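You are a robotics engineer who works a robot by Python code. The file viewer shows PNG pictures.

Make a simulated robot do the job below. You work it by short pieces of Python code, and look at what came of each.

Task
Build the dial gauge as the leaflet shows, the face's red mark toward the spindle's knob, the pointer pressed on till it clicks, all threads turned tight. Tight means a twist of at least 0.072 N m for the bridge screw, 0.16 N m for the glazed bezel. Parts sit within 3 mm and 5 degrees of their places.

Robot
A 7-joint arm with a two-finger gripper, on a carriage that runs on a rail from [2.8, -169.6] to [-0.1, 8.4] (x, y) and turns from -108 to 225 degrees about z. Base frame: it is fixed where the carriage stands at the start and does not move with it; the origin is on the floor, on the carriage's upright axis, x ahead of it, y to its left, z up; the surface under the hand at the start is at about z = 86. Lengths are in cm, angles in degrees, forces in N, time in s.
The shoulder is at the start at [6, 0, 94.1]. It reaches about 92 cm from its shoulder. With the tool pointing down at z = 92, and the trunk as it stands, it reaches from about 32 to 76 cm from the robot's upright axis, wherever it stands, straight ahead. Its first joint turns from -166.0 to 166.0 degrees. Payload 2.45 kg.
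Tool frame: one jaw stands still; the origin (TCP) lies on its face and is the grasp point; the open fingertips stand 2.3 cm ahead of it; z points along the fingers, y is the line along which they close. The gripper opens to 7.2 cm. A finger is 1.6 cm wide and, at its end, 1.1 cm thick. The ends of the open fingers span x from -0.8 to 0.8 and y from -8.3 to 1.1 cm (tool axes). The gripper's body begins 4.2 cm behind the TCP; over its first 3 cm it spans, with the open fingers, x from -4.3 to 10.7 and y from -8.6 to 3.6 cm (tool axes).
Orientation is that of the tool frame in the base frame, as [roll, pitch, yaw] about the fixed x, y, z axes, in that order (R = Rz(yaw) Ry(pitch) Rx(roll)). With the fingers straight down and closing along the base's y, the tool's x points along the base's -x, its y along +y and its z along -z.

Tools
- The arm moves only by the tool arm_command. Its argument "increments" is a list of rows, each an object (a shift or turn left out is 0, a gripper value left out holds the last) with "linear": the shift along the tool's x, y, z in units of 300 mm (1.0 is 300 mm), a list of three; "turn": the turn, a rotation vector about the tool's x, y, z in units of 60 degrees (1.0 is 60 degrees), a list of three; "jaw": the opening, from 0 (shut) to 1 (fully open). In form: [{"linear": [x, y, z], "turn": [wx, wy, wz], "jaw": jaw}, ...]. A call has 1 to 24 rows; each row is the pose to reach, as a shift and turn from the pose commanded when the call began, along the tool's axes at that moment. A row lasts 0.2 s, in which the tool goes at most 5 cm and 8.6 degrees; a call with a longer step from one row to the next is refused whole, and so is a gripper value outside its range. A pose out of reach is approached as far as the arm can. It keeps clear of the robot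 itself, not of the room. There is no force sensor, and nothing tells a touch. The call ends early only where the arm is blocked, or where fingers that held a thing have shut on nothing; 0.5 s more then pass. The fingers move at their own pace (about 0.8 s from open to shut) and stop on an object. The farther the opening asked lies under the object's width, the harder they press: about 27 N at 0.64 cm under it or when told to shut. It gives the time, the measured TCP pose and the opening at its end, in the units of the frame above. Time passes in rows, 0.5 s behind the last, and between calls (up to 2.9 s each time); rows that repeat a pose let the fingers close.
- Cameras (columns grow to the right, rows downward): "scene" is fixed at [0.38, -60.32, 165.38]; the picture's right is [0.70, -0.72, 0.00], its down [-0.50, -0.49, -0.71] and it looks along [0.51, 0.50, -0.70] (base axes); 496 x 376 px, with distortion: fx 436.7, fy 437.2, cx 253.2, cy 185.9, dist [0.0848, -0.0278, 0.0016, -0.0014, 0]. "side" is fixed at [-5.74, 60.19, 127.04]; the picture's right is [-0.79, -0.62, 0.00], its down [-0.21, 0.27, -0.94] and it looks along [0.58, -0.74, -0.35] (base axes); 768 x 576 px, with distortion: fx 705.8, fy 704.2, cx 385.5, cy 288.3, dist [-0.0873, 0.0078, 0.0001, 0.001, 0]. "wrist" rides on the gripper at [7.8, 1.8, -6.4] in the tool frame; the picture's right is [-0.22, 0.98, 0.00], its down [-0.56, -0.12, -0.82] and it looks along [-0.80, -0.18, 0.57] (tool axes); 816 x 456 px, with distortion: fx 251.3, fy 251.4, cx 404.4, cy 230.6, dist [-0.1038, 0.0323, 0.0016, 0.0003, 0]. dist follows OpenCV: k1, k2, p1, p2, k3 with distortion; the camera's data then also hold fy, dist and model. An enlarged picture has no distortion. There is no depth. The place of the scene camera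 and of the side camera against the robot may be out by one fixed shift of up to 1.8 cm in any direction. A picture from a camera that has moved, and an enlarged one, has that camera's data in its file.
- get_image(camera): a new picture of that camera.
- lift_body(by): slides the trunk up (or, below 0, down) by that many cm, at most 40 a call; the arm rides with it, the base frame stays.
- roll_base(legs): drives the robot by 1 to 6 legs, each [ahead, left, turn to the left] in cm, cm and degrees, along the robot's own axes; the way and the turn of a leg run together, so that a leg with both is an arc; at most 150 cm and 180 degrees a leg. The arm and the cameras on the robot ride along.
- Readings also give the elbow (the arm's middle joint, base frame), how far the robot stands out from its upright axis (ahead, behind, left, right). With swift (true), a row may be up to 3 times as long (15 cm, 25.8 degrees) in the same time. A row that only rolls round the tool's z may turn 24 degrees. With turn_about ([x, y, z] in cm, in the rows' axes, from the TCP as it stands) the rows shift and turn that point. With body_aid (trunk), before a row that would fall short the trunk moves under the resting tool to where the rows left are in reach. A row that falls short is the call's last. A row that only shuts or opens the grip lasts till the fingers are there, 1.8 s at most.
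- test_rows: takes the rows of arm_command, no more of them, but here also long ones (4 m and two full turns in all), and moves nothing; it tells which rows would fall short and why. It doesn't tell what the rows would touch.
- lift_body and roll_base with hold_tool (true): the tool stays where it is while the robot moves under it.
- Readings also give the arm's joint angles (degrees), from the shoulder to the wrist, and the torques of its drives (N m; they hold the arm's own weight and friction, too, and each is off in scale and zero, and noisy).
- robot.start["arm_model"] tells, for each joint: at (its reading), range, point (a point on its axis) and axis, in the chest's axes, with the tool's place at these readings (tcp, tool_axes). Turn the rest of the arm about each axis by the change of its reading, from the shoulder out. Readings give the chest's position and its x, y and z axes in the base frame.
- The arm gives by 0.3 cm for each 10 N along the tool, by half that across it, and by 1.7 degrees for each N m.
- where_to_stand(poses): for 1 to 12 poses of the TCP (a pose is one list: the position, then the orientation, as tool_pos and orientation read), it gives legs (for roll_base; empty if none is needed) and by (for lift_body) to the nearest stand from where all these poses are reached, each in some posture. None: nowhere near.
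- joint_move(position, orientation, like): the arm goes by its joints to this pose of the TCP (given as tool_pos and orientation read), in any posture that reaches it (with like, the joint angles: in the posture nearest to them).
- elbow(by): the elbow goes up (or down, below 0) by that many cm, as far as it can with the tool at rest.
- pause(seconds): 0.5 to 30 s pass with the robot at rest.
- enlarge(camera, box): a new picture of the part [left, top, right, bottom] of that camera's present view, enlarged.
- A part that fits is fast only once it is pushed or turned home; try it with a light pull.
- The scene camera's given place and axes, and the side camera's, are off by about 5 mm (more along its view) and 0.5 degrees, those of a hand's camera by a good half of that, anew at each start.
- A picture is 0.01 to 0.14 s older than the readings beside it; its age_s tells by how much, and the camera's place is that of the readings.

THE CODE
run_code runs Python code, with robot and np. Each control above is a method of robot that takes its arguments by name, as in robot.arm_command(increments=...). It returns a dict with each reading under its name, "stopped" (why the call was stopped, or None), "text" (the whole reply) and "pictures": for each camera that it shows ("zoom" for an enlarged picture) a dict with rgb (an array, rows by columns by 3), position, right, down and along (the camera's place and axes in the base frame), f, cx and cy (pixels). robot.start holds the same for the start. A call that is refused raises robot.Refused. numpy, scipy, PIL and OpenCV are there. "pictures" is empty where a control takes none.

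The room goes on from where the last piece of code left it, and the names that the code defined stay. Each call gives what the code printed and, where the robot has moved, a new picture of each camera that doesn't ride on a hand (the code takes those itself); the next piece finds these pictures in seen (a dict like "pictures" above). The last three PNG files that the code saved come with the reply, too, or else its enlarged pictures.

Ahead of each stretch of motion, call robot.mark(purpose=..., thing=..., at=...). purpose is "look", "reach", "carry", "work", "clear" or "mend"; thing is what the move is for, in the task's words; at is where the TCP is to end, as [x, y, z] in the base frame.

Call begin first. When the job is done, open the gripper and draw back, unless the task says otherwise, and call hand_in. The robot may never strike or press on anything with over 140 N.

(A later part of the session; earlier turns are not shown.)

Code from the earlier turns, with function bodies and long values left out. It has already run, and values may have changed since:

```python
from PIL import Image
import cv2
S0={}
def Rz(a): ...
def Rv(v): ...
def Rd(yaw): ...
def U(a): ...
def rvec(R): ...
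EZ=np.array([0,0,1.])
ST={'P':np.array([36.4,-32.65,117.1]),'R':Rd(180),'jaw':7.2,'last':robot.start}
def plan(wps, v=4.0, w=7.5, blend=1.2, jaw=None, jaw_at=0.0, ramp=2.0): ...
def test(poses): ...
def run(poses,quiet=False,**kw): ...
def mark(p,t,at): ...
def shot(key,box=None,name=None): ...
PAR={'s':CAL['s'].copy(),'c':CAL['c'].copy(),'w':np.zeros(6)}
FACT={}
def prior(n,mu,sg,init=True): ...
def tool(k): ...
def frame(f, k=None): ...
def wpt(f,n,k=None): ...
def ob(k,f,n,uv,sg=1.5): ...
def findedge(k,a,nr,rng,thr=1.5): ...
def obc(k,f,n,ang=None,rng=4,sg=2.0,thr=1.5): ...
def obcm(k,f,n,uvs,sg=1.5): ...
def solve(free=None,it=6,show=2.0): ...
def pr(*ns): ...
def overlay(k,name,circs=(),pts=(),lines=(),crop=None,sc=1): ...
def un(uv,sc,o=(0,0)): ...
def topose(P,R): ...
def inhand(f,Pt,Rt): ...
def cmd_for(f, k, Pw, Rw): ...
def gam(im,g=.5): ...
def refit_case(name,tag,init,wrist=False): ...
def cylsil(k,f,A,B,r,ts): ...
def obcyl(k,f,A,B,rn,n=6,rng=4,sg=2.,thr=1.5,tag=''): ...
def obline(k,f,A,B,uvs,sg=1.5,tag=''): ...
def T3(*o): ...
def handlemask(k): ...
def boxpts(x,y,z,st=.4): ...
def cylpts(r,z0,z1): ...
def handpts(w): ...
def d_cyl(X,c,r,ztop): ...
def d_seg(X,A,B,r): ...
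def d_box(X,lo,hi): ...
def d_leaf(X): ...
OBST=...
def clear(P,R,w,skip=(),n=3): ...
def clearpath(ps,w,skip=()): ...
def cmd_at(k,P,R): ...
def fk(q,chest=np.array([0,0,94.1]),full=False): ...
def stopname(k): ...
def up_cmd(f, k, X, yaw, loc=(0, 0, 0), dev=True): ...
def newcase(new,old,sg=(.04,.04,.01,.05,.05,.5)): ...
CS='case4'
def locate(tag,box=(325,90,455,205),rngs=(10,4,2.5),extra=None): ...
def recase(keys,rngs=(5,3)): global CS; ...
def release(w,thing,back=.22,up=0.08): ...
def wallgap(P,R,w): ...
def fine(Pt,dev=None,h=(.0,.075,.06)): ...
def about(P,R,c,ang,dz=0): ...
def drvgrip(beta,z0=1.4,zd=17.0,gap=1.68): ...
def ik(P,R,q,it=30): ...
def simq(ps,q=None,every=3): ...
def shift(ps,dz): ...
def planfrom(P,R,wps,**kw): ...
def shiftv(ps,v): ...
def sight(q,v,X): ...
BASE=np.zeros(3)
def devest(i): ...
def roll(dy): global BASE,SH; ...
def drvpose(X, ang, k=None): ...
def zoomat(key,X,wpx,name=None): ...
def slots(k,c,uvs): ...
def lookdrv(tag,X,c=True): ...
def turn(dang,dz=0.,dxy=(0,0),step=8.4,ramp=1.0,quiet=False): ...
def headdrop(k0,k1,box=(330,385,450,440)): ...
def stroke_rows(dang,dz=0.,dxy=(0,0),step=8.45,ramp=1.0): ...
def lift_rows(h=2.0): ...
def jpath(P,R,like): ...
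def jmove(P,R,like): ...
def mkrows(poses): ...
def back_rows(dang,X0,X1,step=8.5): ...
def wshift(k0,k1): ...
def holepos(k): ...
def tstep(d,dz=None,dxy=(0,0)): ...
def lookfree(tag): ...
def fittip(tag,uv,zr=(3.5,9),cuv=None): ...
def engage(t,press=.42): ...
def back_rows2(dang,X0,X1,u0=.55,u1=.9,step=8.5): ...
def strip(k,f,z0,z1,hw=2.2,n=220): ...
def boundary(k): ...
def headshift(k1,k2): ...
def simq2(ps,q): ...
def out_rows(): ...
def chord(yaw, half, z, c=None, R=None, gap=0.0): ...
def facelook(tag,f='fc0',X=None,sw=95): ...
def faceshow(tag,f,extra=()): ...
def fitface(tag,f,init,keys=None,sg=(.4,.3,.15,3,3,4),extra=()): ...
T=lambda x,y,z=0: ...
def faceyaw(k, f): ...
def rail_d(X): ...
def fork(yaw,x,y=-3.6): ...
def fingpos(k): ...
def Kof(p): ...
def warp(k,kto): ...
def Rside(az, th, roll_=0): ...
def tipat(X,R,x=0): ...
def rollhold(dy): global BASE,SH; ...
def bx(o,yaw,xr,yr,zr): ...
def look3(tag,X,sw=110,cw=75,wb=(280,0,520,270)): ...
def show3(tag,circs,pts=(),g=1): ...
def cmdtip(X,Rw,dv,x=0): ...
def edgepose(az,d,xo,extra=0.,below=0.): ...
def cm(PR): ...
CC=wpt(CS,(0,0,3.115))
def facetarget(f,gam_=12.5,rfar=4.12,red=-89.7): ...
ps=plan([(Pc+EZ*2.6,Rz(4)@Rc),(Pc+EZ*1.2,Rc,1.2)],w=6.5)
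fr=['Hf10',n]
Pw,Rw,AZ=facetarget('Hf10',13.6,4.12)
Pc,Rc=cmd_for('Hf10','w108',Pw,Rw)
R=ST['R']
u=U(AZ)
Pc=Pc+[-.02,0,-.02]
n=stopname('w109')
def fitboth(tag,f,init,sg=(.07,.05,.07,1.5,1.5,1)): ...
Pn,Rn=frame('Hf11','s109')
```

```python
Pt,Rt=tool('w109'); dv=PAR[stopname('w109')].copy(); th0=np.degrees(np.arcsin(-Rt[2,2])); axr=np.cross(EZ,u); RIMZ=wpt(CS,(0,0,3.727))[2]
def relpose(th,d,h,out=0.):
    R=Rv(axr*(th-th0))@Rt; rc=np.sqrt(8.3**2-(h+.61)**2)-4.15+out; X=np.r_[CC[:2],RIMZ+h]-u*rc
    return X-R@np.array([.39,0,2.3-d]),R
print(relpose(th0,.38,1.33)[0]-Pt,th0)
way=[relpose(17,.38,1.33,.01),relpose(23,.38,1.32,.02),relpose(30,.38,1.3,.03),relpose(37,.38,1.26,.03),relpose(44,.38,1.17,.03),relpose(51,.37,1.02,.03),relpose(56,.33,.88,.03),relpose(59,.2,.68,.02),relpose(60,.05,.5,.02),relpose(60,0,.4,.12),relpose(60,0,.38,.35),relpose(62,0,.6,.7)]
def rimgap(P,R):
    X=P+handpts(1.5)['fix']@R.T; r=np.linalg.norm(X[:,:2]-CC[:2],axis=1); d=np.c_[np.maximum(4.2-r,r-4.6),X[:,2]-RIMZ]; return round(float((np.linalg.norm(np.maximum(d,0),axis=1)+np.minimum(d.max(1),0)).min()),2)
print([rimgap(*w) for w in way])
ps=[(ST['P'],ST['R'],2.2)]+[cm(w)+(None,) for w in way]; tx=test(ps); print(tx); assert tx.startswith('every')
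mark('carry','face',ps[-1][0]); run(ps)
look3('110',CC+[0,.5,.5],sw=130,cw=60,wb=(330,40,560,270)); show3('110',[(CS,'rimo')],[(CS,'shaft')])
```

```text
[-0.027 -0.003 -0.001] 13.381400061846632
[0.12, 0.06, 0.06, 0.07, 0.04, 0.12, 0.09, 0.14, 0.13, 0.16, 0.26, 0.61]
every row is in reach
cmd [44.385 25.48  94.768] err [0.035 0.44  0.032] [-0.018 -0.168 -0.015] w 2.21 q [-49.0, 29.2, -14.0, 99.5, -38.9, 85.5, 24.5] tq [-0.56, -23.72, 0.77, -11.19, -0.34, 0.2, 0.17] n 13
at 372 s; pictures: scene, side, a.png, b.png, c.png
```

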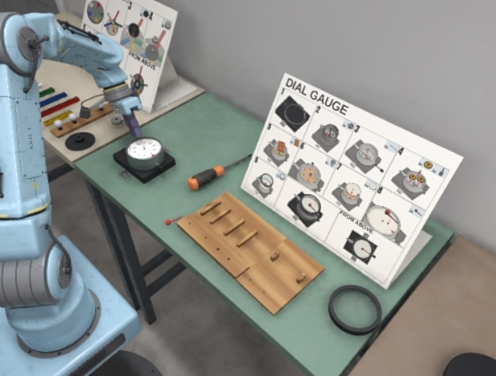

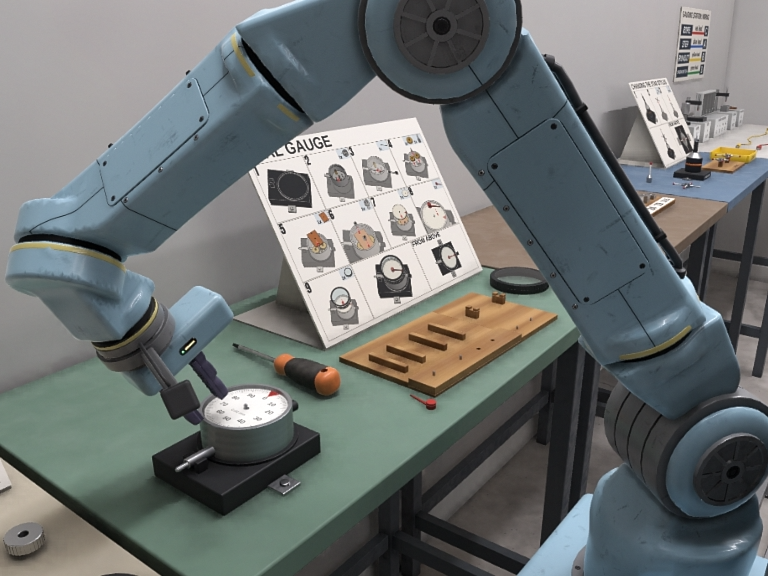

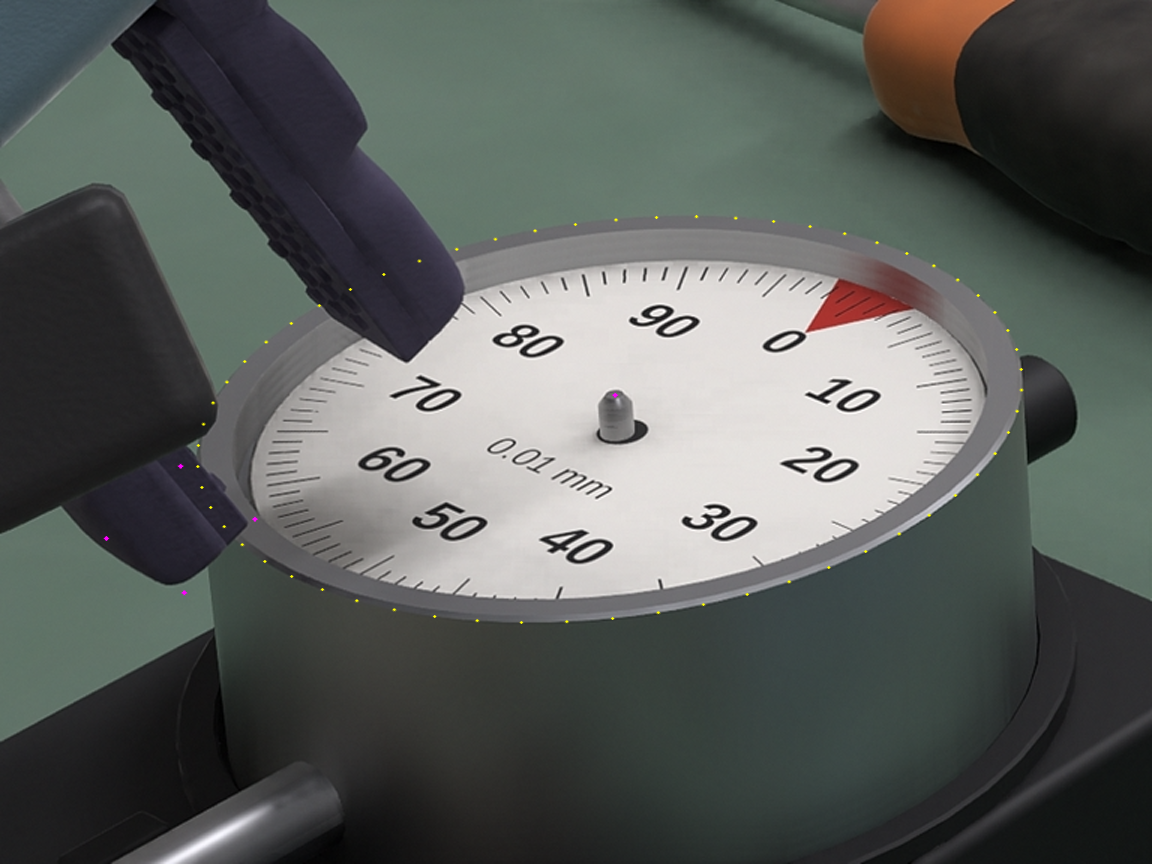

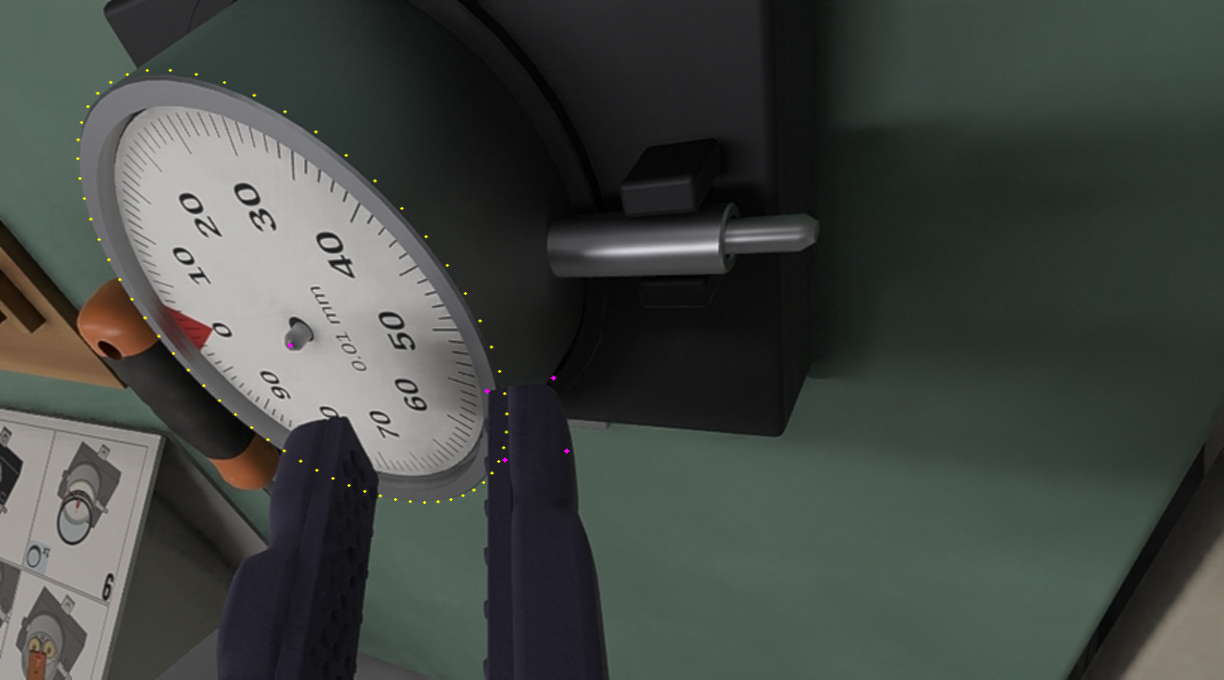

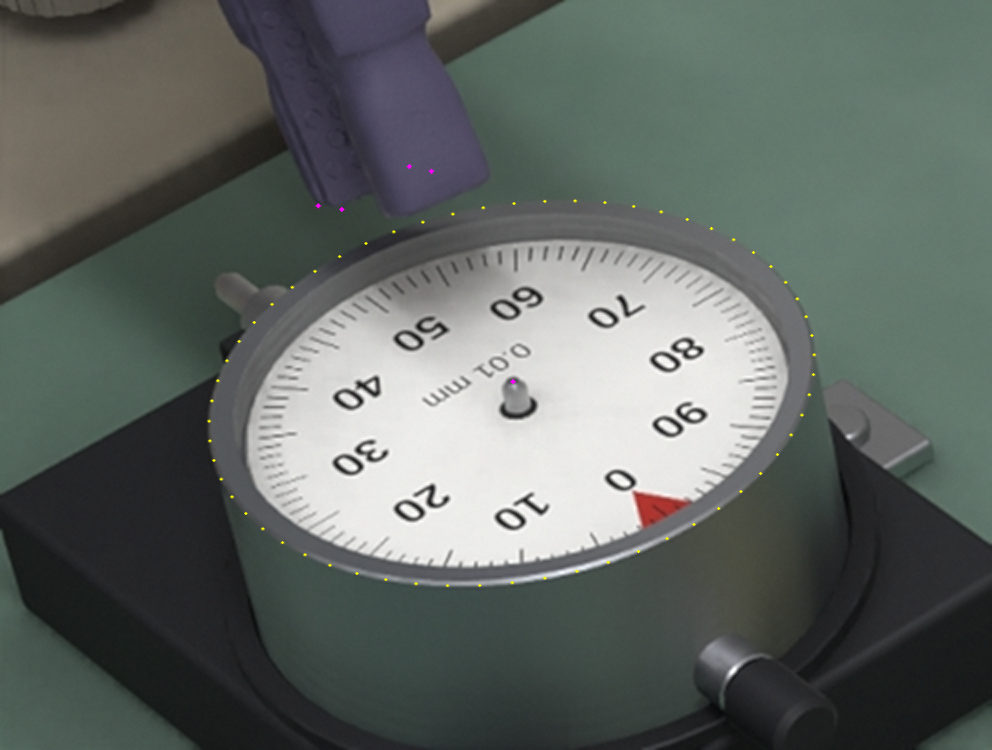

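```python
prior('fc6',[43.03,19.9,91.71,0,0,-89.7],[.2,.2,.1,1,1,3])
ob('s110','fc6','o0',un((622,432),1.5),3); ob('s110','fc6','fred',un((806,331),1.5),2); ob('c110','fc6','o0',un((518,406),2),1.5); ob('c110','fc6','fred',un((633,491),2),1); solve(['fc6'])
for rng in(4,3):
    obc('s110','fc6','frim',np.arange(-25,125,5.),rng=rng); obc('c110','fc6','frim',np.arange(80,225,5.),rng=rng*.7); solve(['fc6'])
pr('fc6'); print(faceyaw('c110','fc6')); recase(['s110','c110']); pr(CS); print(T3(('s110',un((616,393),1.5)),('c110',un((513,380),2))))
zoomat('s110p',[35.8,0,86.3],42,'a.png'); zoomat('c110p',[35.8,0,86.3],26); Image.fromarray(cv2.resize(np.asarray(S0['c110p']['rgb']).astype(np.uint8),None,fx=2,fy=2,interpolation=cv2.INTER_CUBIC)).save('b.png')
shot('c110l',[325,175,410,275],'c.png')
```

```text
fc6 [ 43.015  19.925  91.722  -0.327  -0.09  -88.656] +- [0.028 0.02  0.012 0.266 0.379 0.777]
0.0
case12 [43.037 19.973 88.437 -0.062 -0.025 90.287] +- [0.008 0.007 0.005 0.043 0.043 0.699]
(array([43.045, 19.933, 92.271]), array([0.008, 0.008]))
at 372 s; pictures: a.png, b.png, c.png
```

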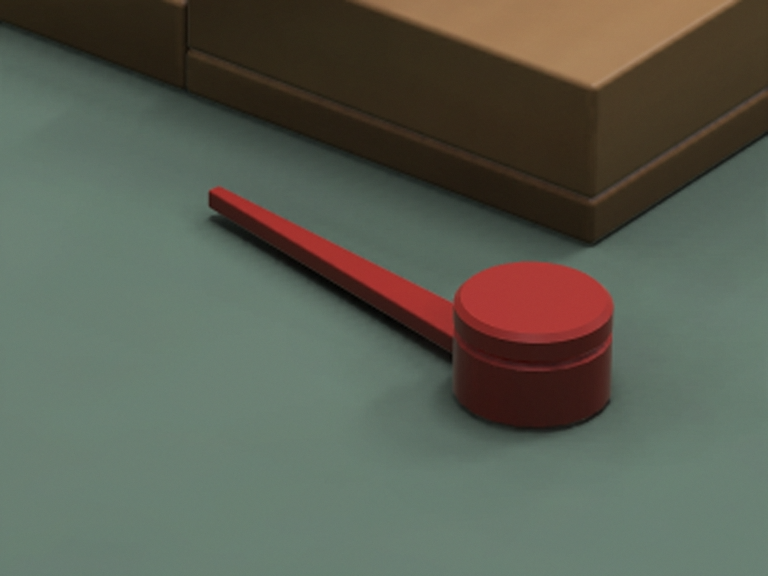

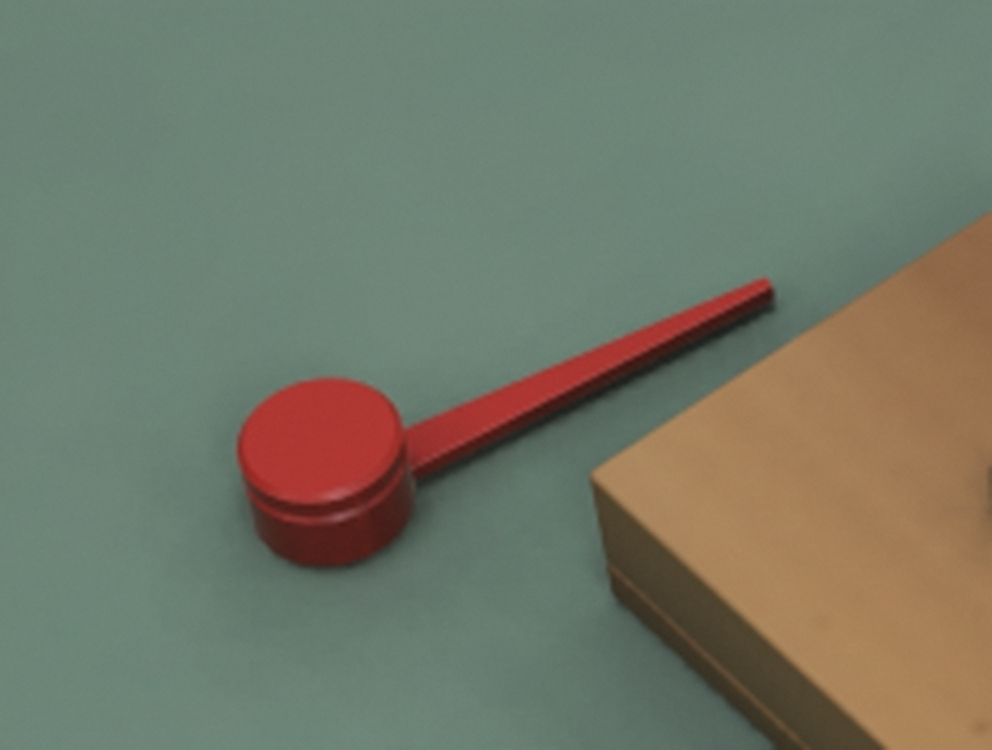

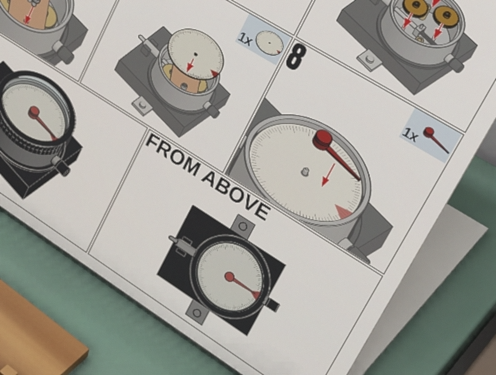

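```python
prior('pt0',[34.37,.17,85.93,0,0,-12],[.3,.3,.03,.2,.2,5]); prior('ptop',[0,0,.77],[1e-4,1e-4,.1]); prior('ptip',[3.6,0,.15],[.3,1e-4,.1]); prior('pbot',[0,0,.03,.6],[1e-4,1e-4,.01,.05]); prior('pcap',[0,0,.72,.6],[1e-4,1e-4,.1,.05])
ob('s110p','pt0','ptop',(533,297),2); ob('c110p','pt0','ptop',un((321,438),2),1); ob('s110p','pt0','ptip',(214,188),2); ob('c110p','pt0','ptip',un((769,282),2),1)
fr=['pt0','ptop','ptip','pbot','pcap']; solve(fr)
for rng in(5,3):
    obc('s110p','pt0','pbot',np.arange(60,215,12.),rng=rng); obc('c110p','pt0','pbot',np.arange(175,330,12.),rng=rng*.6); obc('s110p','pt0','pcap',np.r_[215:260:10,10:60:10],rng=rng); obc('c110p','pt0','pcap',np.r_[-25:20:10,125:175:10],rng=rng*.6); solve(fr)
for m in fr: pr(m)
tc=T3(('s110p',(597,87)),('c110p',un((591,474),2)))[0]; print(tc)
OBST['strip']=bx(tc[:2],-2.1,(0,4.1),(-19.5,0),(85,87.32)); OBST['tray']=bx(tc[:2],-2.1,(0,15.45),(-31.3,0),(85,86.78))
yp=PAR['pt0'][5]+180; Rg=Rd(yp); rp=PAR['pbot'][3]
Pg=PAR['pt0'][:3]+Rg[:,1]*(rp+.0)+EZ*(.2+2.3); print(Pg,clear(Pg+Rg[:,1]*.15,Rg,1.75,(),3))
P0=ST['P']; ps=plan([(P0+[0,0,3.5],Rv(axr*10)@ST['R'],2.5),(Pg+[1,3,7],Rg),(Pg+Rg[:,1]*.2+EZ*1.5,Rg,2.5)],jaw=1.8,jaw_at=.3); print(len(ps),test(ps),clearpath(ps[1:],2.2)); simq([(P-BASE,R,None) for P,R,_ in ps]);
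```

```text
pt0 [ 34.337   0.135  85.929   0.002  -0.049 -12.241] +- [0.006 0.007 0.014 0.198 0.195 0.251]
ptop [ 0.    -0.     0.809] +- [0.    0.    0.026]
ptip [ 3.596 -0.     0.262] +- [0.015 0.    0.024]
pbot [0.    0.    0.028 0.596] +- [0.    0.    0.009 0.011]
pcap [-0.    -0.     0.784  0.6  ] +- [0.    0.    0.018 0.006]
[35.237 -2.026 87.341]
[34.464  0.717 88.429] [(0.2, 'fix', 'table'), (0.2, 'mov', 'table'), (0.54, 'mov', 'strip')]
12 every row is in reach ((0.63, 'mov', 'strip'), 10)
0 [44.4 23.3 95.4] [-48.  28. -14. 100. -38.  85.  24.]
3 [42.2 17.7 97.5] [-42.  16. -13. 112. -28.  71.  22.]
6 [37.6  6.7 96.1] [-31.   5. -18. 130. -18.  55.  12.]
9 [34.9 -0.3 92. ] [-22.   5. -24. 140.  -7.  41.  -3.]
11 [34.6 -1.3 89.9] [-20.   7. -24. 142.  -3.  36.  -6.]
at 372 s; pictures: scene, side
```

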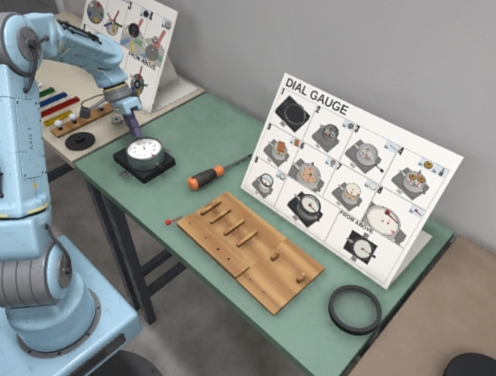

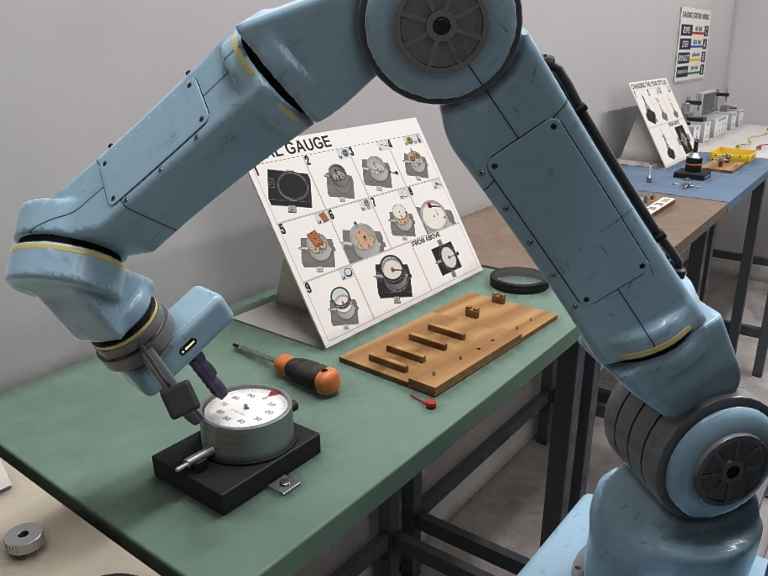

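```python
d0=np.array([-.2,.22,.02])
ps=plan([(P0+[0,0,3.5],Rv(axr*10)@ST['R'],2.5),(Pg+[1,3,7],Rg),(Pg+Rg[:,1]*.25+EZ*1.5-d0,Rg,2.5)],jaw=1.8,jaw_at=.3)
mark('reach','pointer',Pg); run(ps)
look3('111',PAR['pt0'][:3]+[.8,0,.9],sw=55,cw=32,wb=(340,100,450,230)); n=stopname('w111'); prior(n,PAR[n]+[-.05,.15,0,0,0,0],[.15]*3+[.2]*3); solve([n]); pr(n)
PC=lambda f:[(f,'pbot'),(f,'pcap')]
show3('111',PC('pt0'),[('pt0','ptip')])
```

```text
cmd [34.717  0.741 89.909] err [-0.067  0.199  0.091] [-0.098  0.021  0.141] w 1.78 q [-18.7, 7.7, -23.2, 141.9, -3.4, 36.1, -6.5] tq [-1.45, -12.51, 1.57, -9.44, -0.14, 0.02, 0.26] n 12
T145 [-0.173  0.182  0.018 -0.027 -0.     0.104] +- [0.15 0.15 0.15 0.2  0.2  0.2 ]
at 374 s; pictures: scene, side, a.png, b.png, c.png
```

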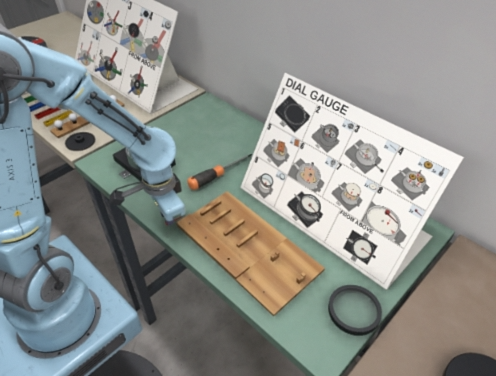

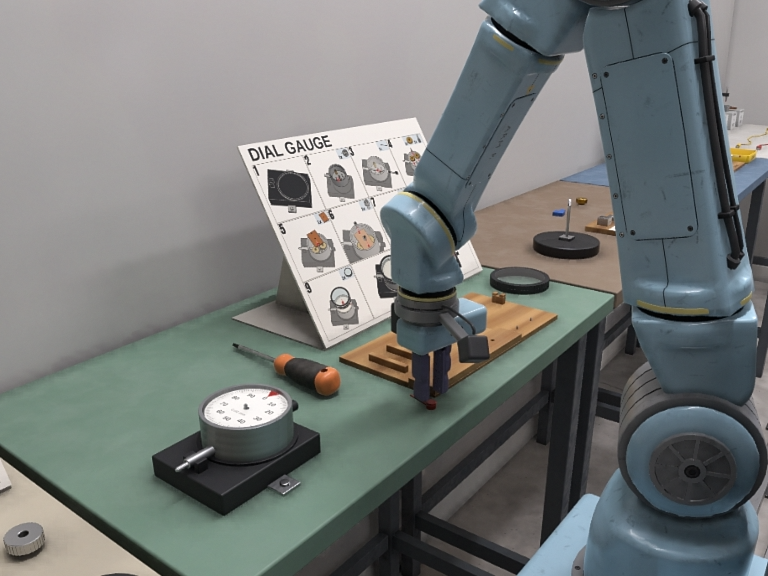

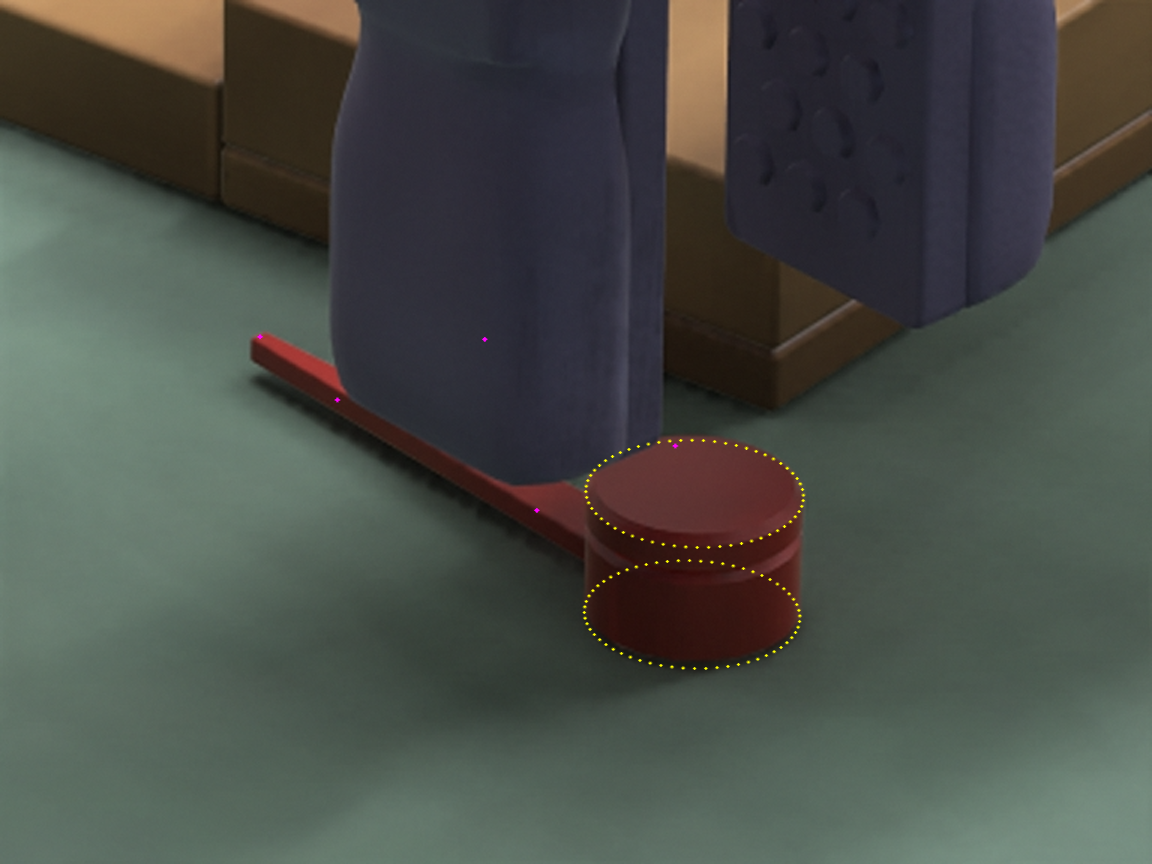

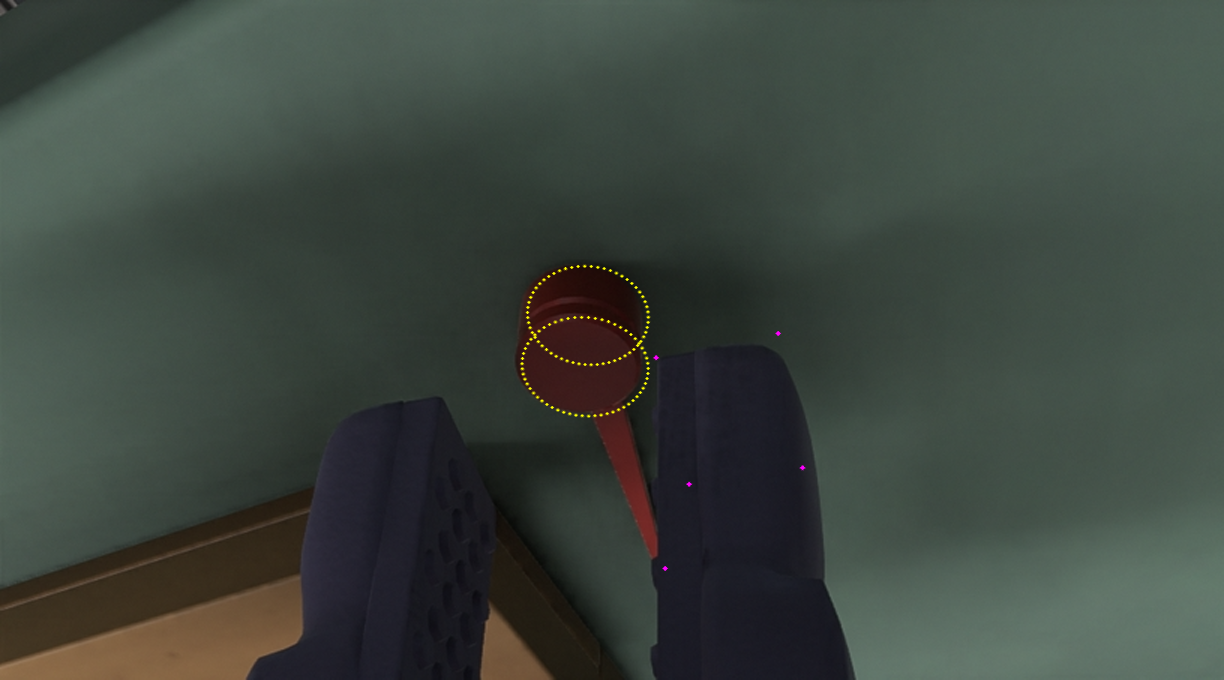

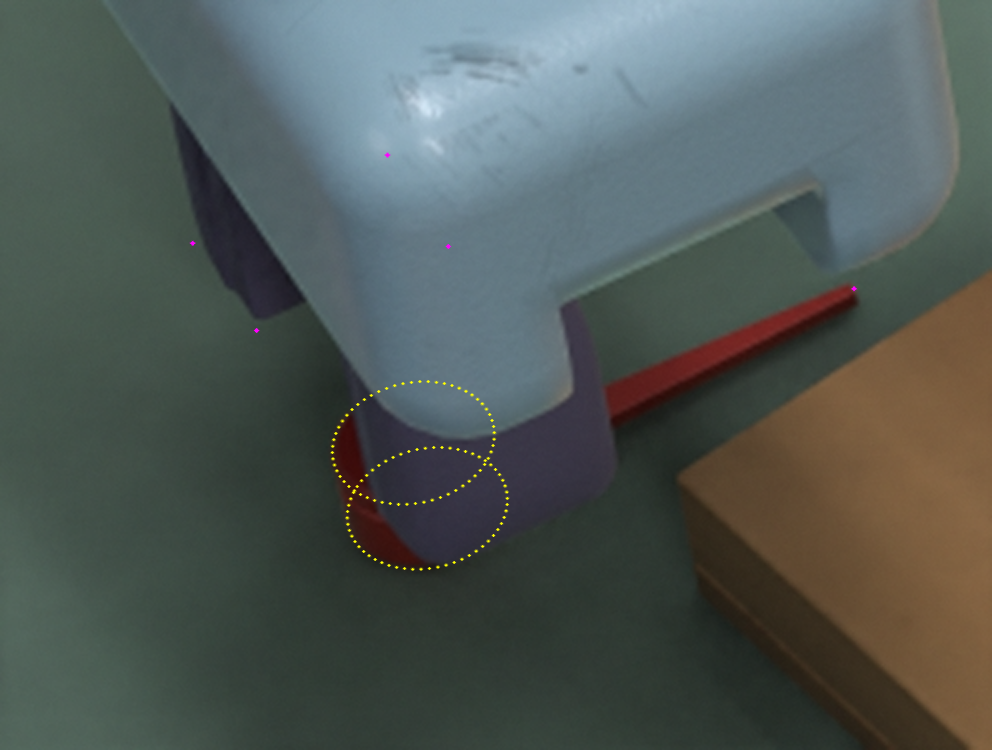

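```python
obcm('w111','pt0','pcap',np.array([(516,360),(640,372),(575,415),(535,399),(625,400)])/1.5,2); obcm('w111','pt0','pbot',np.array([(580,266),(540,279),(625,281)])/1.5,2)
ob('s111','T','fixA',un((665,436),1.5),4); ob('s111','T',(.8,-1.87,2.3),un((917,329),1.5),4) if False else None
ob('c111','T','fixA',un((259,320),2),2.5); solve([n]); pr(n); dv=PAR[n].copy(); print(inhand('pt0',*tool('w111')))
Pg=PAR['pt0'][:3]+Rg[:,1]*(.6+.05)+EZ*(.2+2.3); R=ST['R']; Pc=Pg-dv[:3]
run([(Pc+Rg[:,1]*.2+EZ*.9,R,None),(Pc+Rg[:,1]*.15+EZ*.35,R,None),(Pc+Rg[:,1]*.03+EZ*.06,R,None),(Pc-Rg[:,1]*.04,R,None),(Pc-Rg[:,1]*.04,R,0.)])
look3('112',PAR['pt0'][:3]+[.8,0,.9],sw=55,cw=32,wb=(340,100,450,230)); n=stopname('w112'); prior(n,dv.copy(),[.08]*3+[.15]*3); solve([n]); pr(n)
show3('112',PC('pt0'),[('pt0','ptip')],g=.7)
```

```text
T145 [-0.149  0.233  0.032 -0.006  0.029  0.087] +- [0.029 0.024 0.037 0.198 0.198 0.199]
[  0.047  -0.869   4.013  -0.024   0.074 179.913]
cmd [34.615  0.498 88.396] err [0.075 0.322 0.154] [-0.098  0.021  0.141] w 1.15 q [-17.3, 9.9, -22.6, 143.3, -0.1, 32.2, -8.3] tq [-1.31, -12.09, 1.48, -8.27, -0.18, -0.09, 0.28] n 5
T146 [-0.149  0.233  0.032 -0.006  0.029  0.087] +- [0.08 0.08 0.08 0.15 0.15 0.15]
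at 376 s; pictures: scene, side, a.png, b.png, c.png
```

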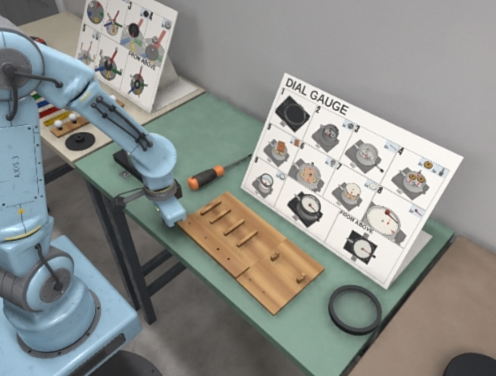

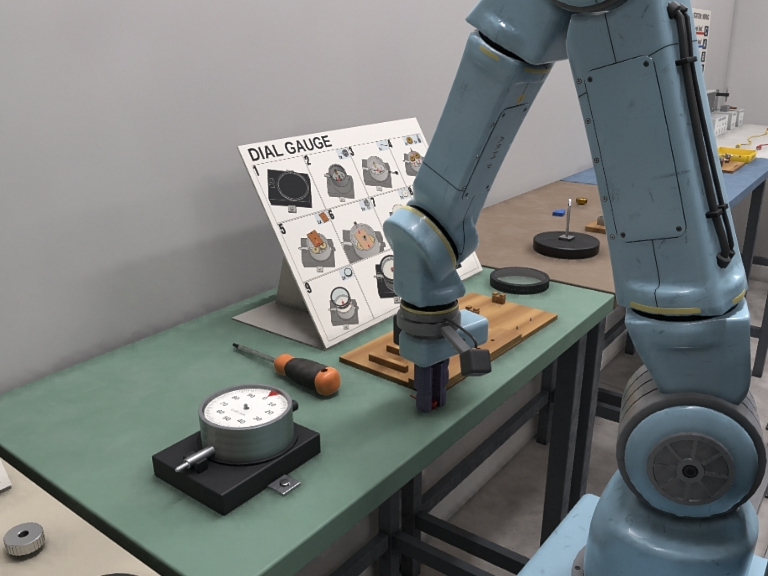

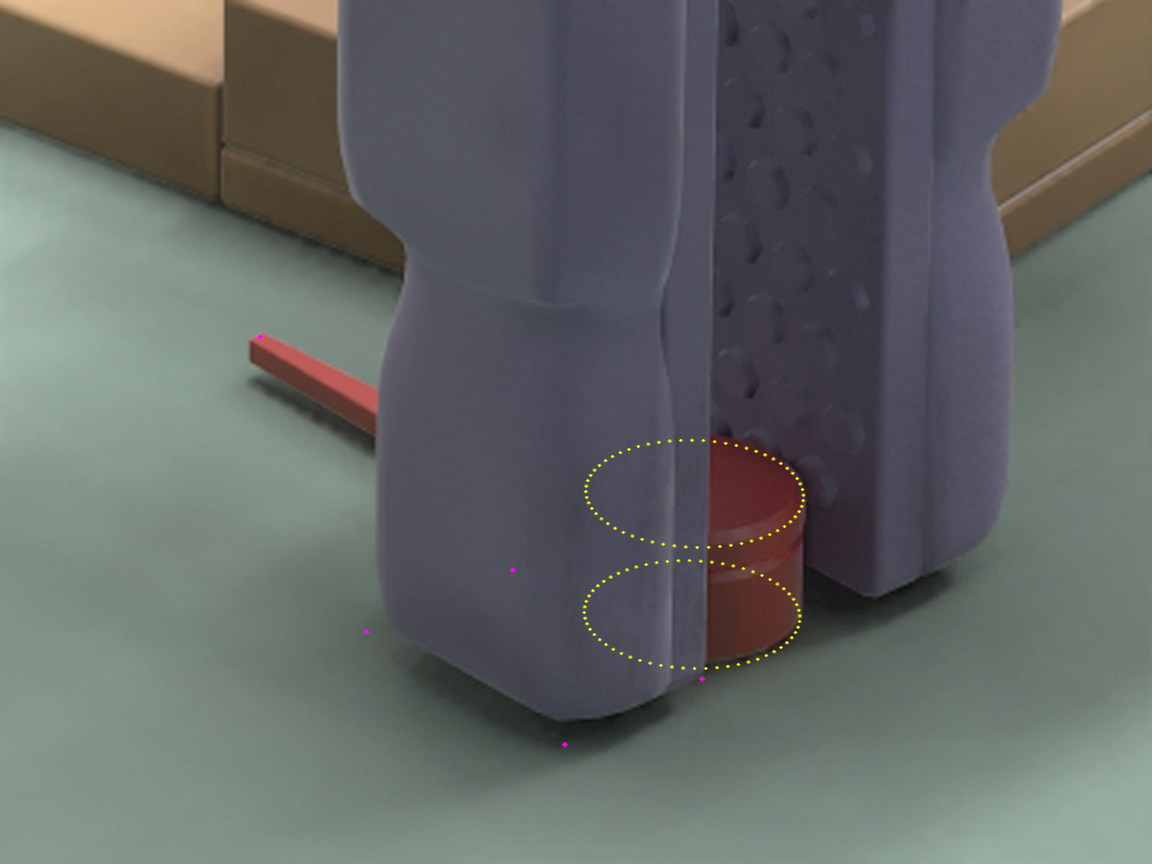

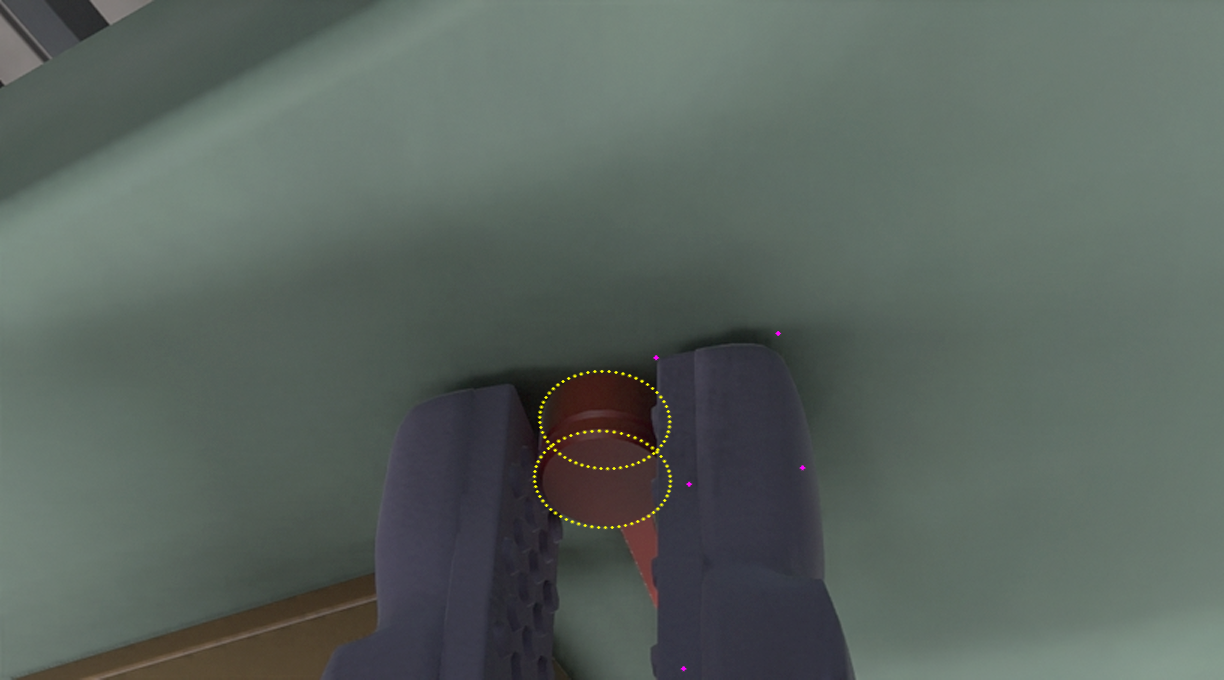

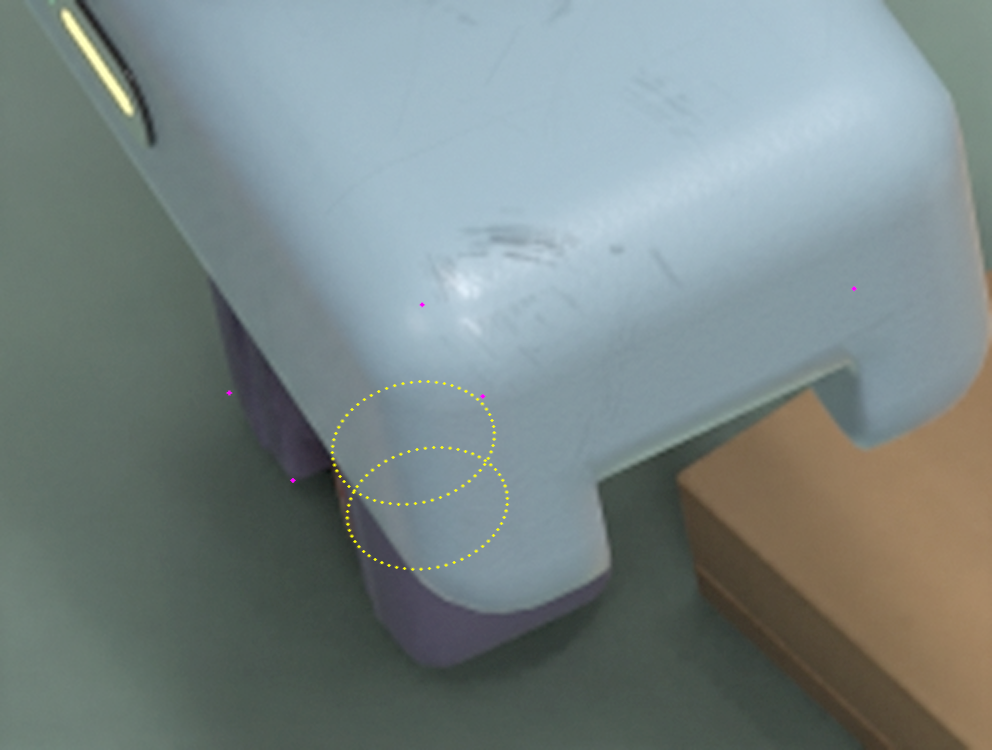

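```python
ob('s112','T','fixA',un((706,671),1.5),4); ob('c112','T','fixA',un((298,479),2),2.5); solve([n])
prior('Hp',inhand('pt0',*tool('w112')),[.04,.04,.04,1,1,1]); pr('Hp')
SHF=np.array([43.05,19.93,92.25]); Rw=Rz(-89.4)
PAR[n][:3]=PAR[n][:3]*.5+np.array([-.2,.25,.02])*.5
Pc,Rc=cmd_for('Hp','w112',SHF+EZ*.45,Rw)
P0=ST['P']; ps=plan([(P0+[0,.3,3.],None,2.5),(P0+[2,6,8],Rz(-25)@ST['R']),(Pc+EZ*1.5,Rc),(Pc,Rc,1.)],w=7.5); print(len(ps),test(ps),clearpath(ps[1:],1.2))
mark('carry','pointer',Pc-EZ*.95); run(ps)
look3('113',SHF+[0,-.6,.4],sw=60,cw=32,wb=(340,100,450,230)); shot('w113b',[290,30,510,260]); n=stopname('w113'); prior(n,PAR[n]+[-.05,.17,0,0,0,0],[.1]*3+[.15]*3); solve([n]); pr(n)
show3('113',PC('Hp'),[('Hp','ptip'),('W',SHF)],g=.8)
```

```text
Hp [  0.02   -0.572   2.523  -0.029   0.073 179.911] +- None
15 every row is in reach ((0.73, 'fix', 'case'), 13)
cmd [43.792 19.693 95.185] err [ 0.008  0.377 -0.015] [-0.182 -0.103  0.3  ] w 1.15 q [-43.1, 17.1, -21.9, 115.6, -6.8, 56.8, 90.6] tq [-0.39, -18.45, 1.2, -10.59, -0.01, 0.01, 0.22] n 15
T147 [-0.168  0.323 -0.027 -0.085 -0.084  0.183] +- [0.1  0.1  0.1  0.15 0.15 0.15]
at 379 s; pictures: scene, side, a.png, b.png, c.png
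```

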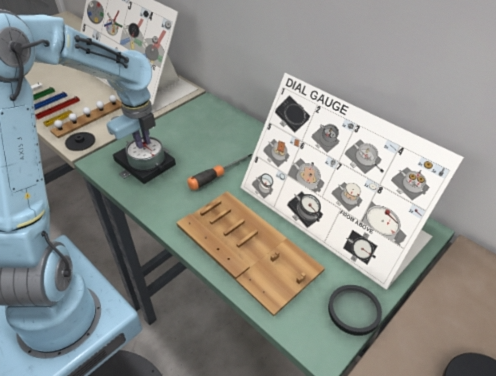

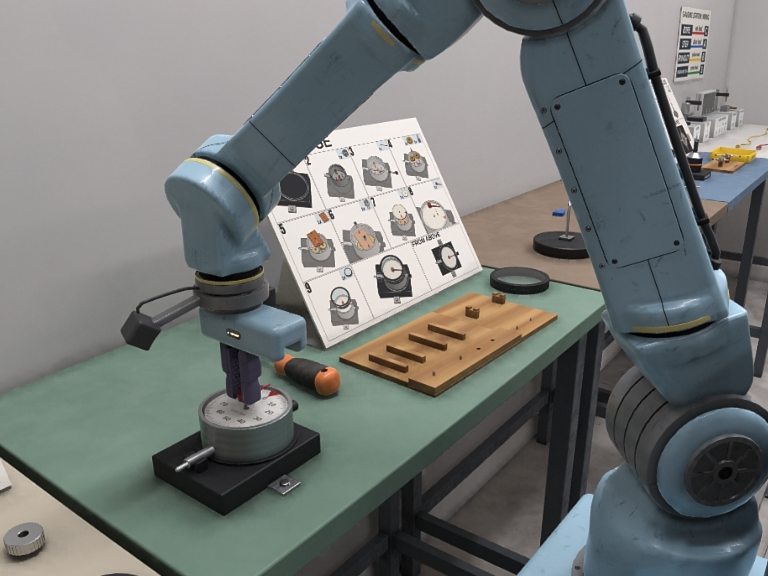

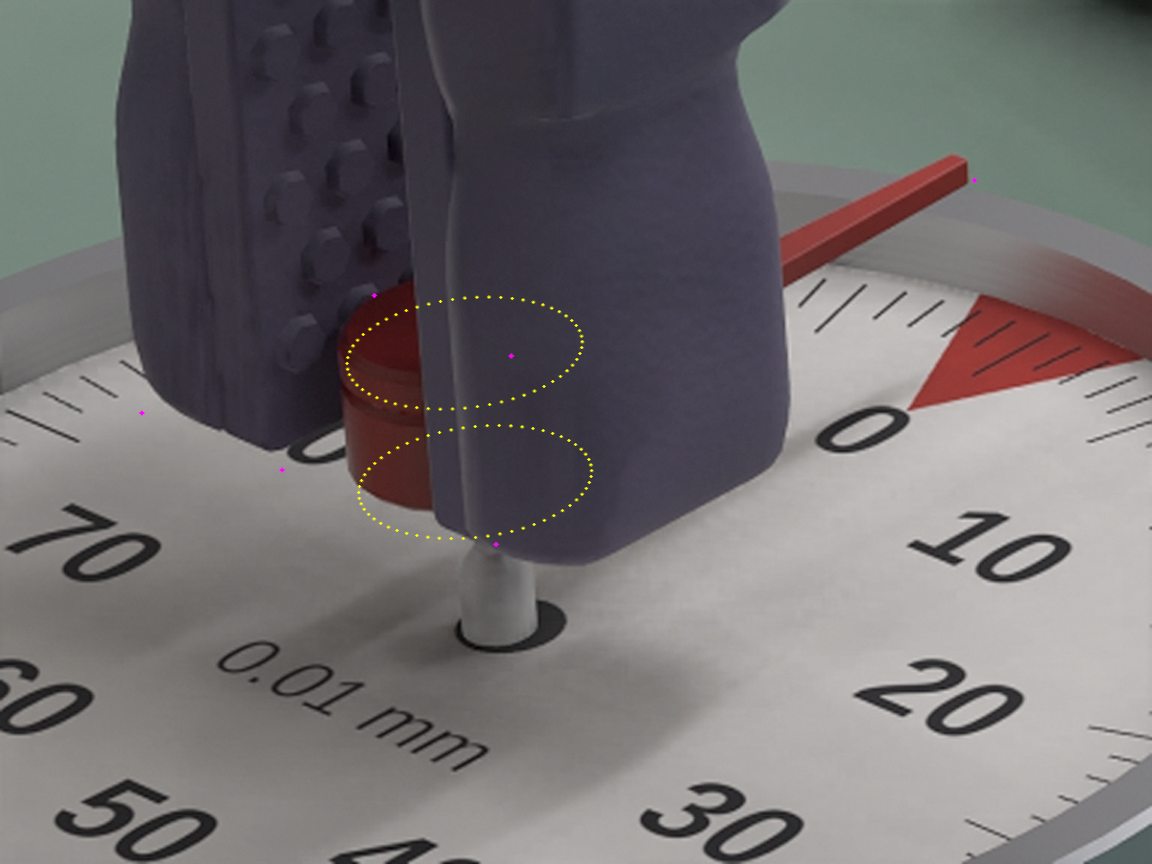

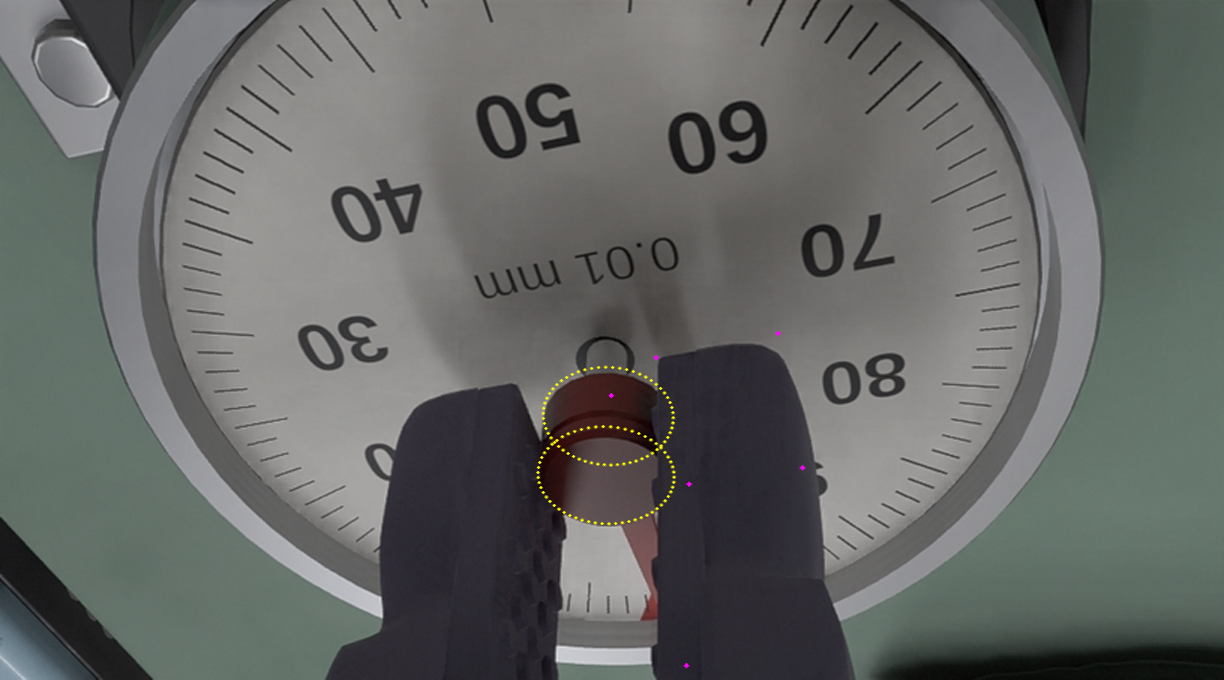

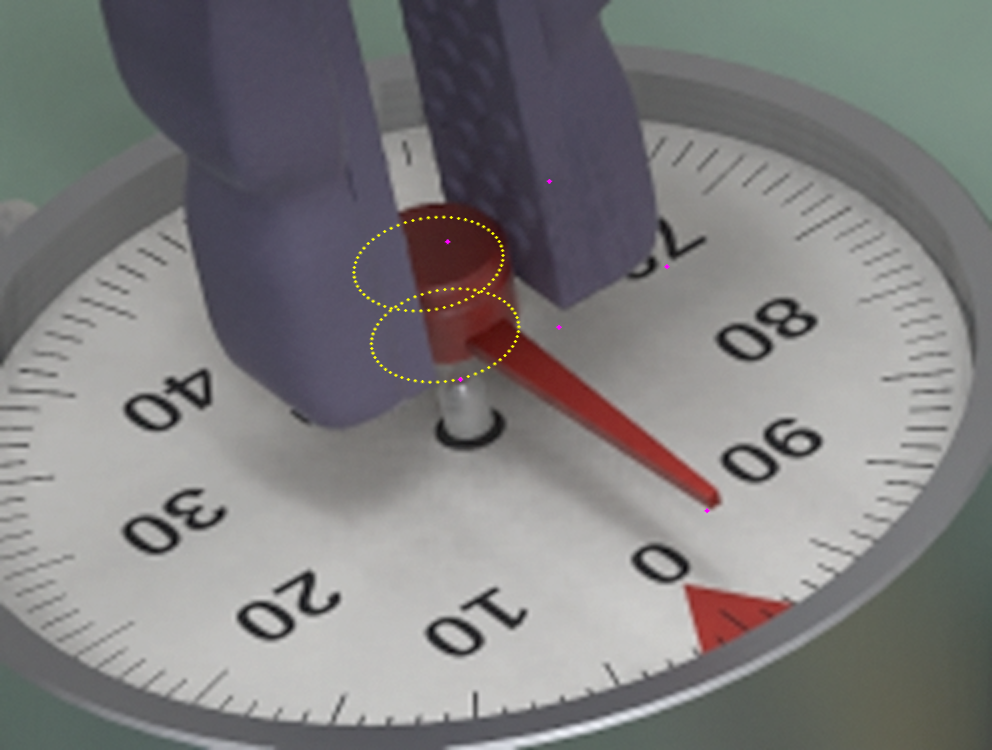

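```python
for k in('s110p','c110p','w111'): FACT.pop(('ci',k,'pt0','pbot'),None)
prior('pbot',[0,0,.08,.59],[1e-4,1e-4,.04,.01])
for rng in(8,4,3):
    for c in('rimo','rimi'): obc('w113b',CS,c,np.arange(0,360,5.),rng=rng*.7)
    solve([n])
ob('s113','T','fixA',un((275,450),1.5),4); ob('c113','T','fixB',un((561,310),2),2.5)
ob('s113','Hp','ptip',un((961,158),1.5),3); ob('c113','Hp','ptip',un((713,492),2),1.5)
obcm('s113','Hp','pcap',np.array([(338,345),(352,316),(385,294),(410,285)])/1.5,2); obcm('s113','Hp','pbot',np.array([(349,470),(368,494),(400,507),(428,511)])/1.5,2)
obcm('c113','Hp','pcap',np.array([(410,210),(445,204),(485,214),(509,245)])/2,1.2); obcm('c113','Hp','pbot',np.array([(440,364),(470,359)])/2,1.2)
obcm('w113','Hp','pbot',np.array([(603,373),(565,385),(645,385)])/1.5,2); obcm('w113','Hp','pcap',np.array([(605,526),(570,518),(541,480),(603,430)])/1.5,2)
prior('sh2',[43.05,19.93,92.25,0,0,0],[.1,.1,.03,.5,.5,.01]); prior('rs2',[.2],[.02])
for rng in(5,3):
    obcyl('s113','sh2',(0,0,-.42),(0,0,-.22),'rs2',4,rng); obcyl('c113','sh2',(0,0,-.42),(0,0,-.2),'rs2',4,rng*.6); solve(['sh2','rs2'])
pr('sh2'); solve([n,'Hp','pbot']); pr(n); pr('Hp'); pr('pbot')
SHF=PAR['sh2'][:3].copy(); Pn,Rn=frame('Hp','w113'); print(Pn-SHF,rvec(Rn@Rw.T))
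show3('113',PC('Hp')+[(CS,'rimi'),('sh2',np.array([0,0,-.53,.2]))],[('Hp','ptip'),('W',SHF)],g=.8)
```

```text
sh2 [43.046 19.95  92.25   0.004 -0.007  0.   ] +- [0.01  0.01  0.03  0.498 0.498 0.01 ]
T147 [-0.113  0.364  0.092 -0.064 -0.135  0.196] +- [0.011 0.009 0.012 0.125 0.123 0.148]
Hp [ -0.025  -0.572   2.541   0.055   0.262 180.377] +- [0.012 0.014 0.014 0.875 0.382 0.392]
pbot [-0.     0.     0.065  0.591] +- [0.    0.    0.015 0.009]
[0.067 0.074 0.484] [-0.244 -0.08   0.573]
at 379 s; pictures: a.png, b.png, c.png
```

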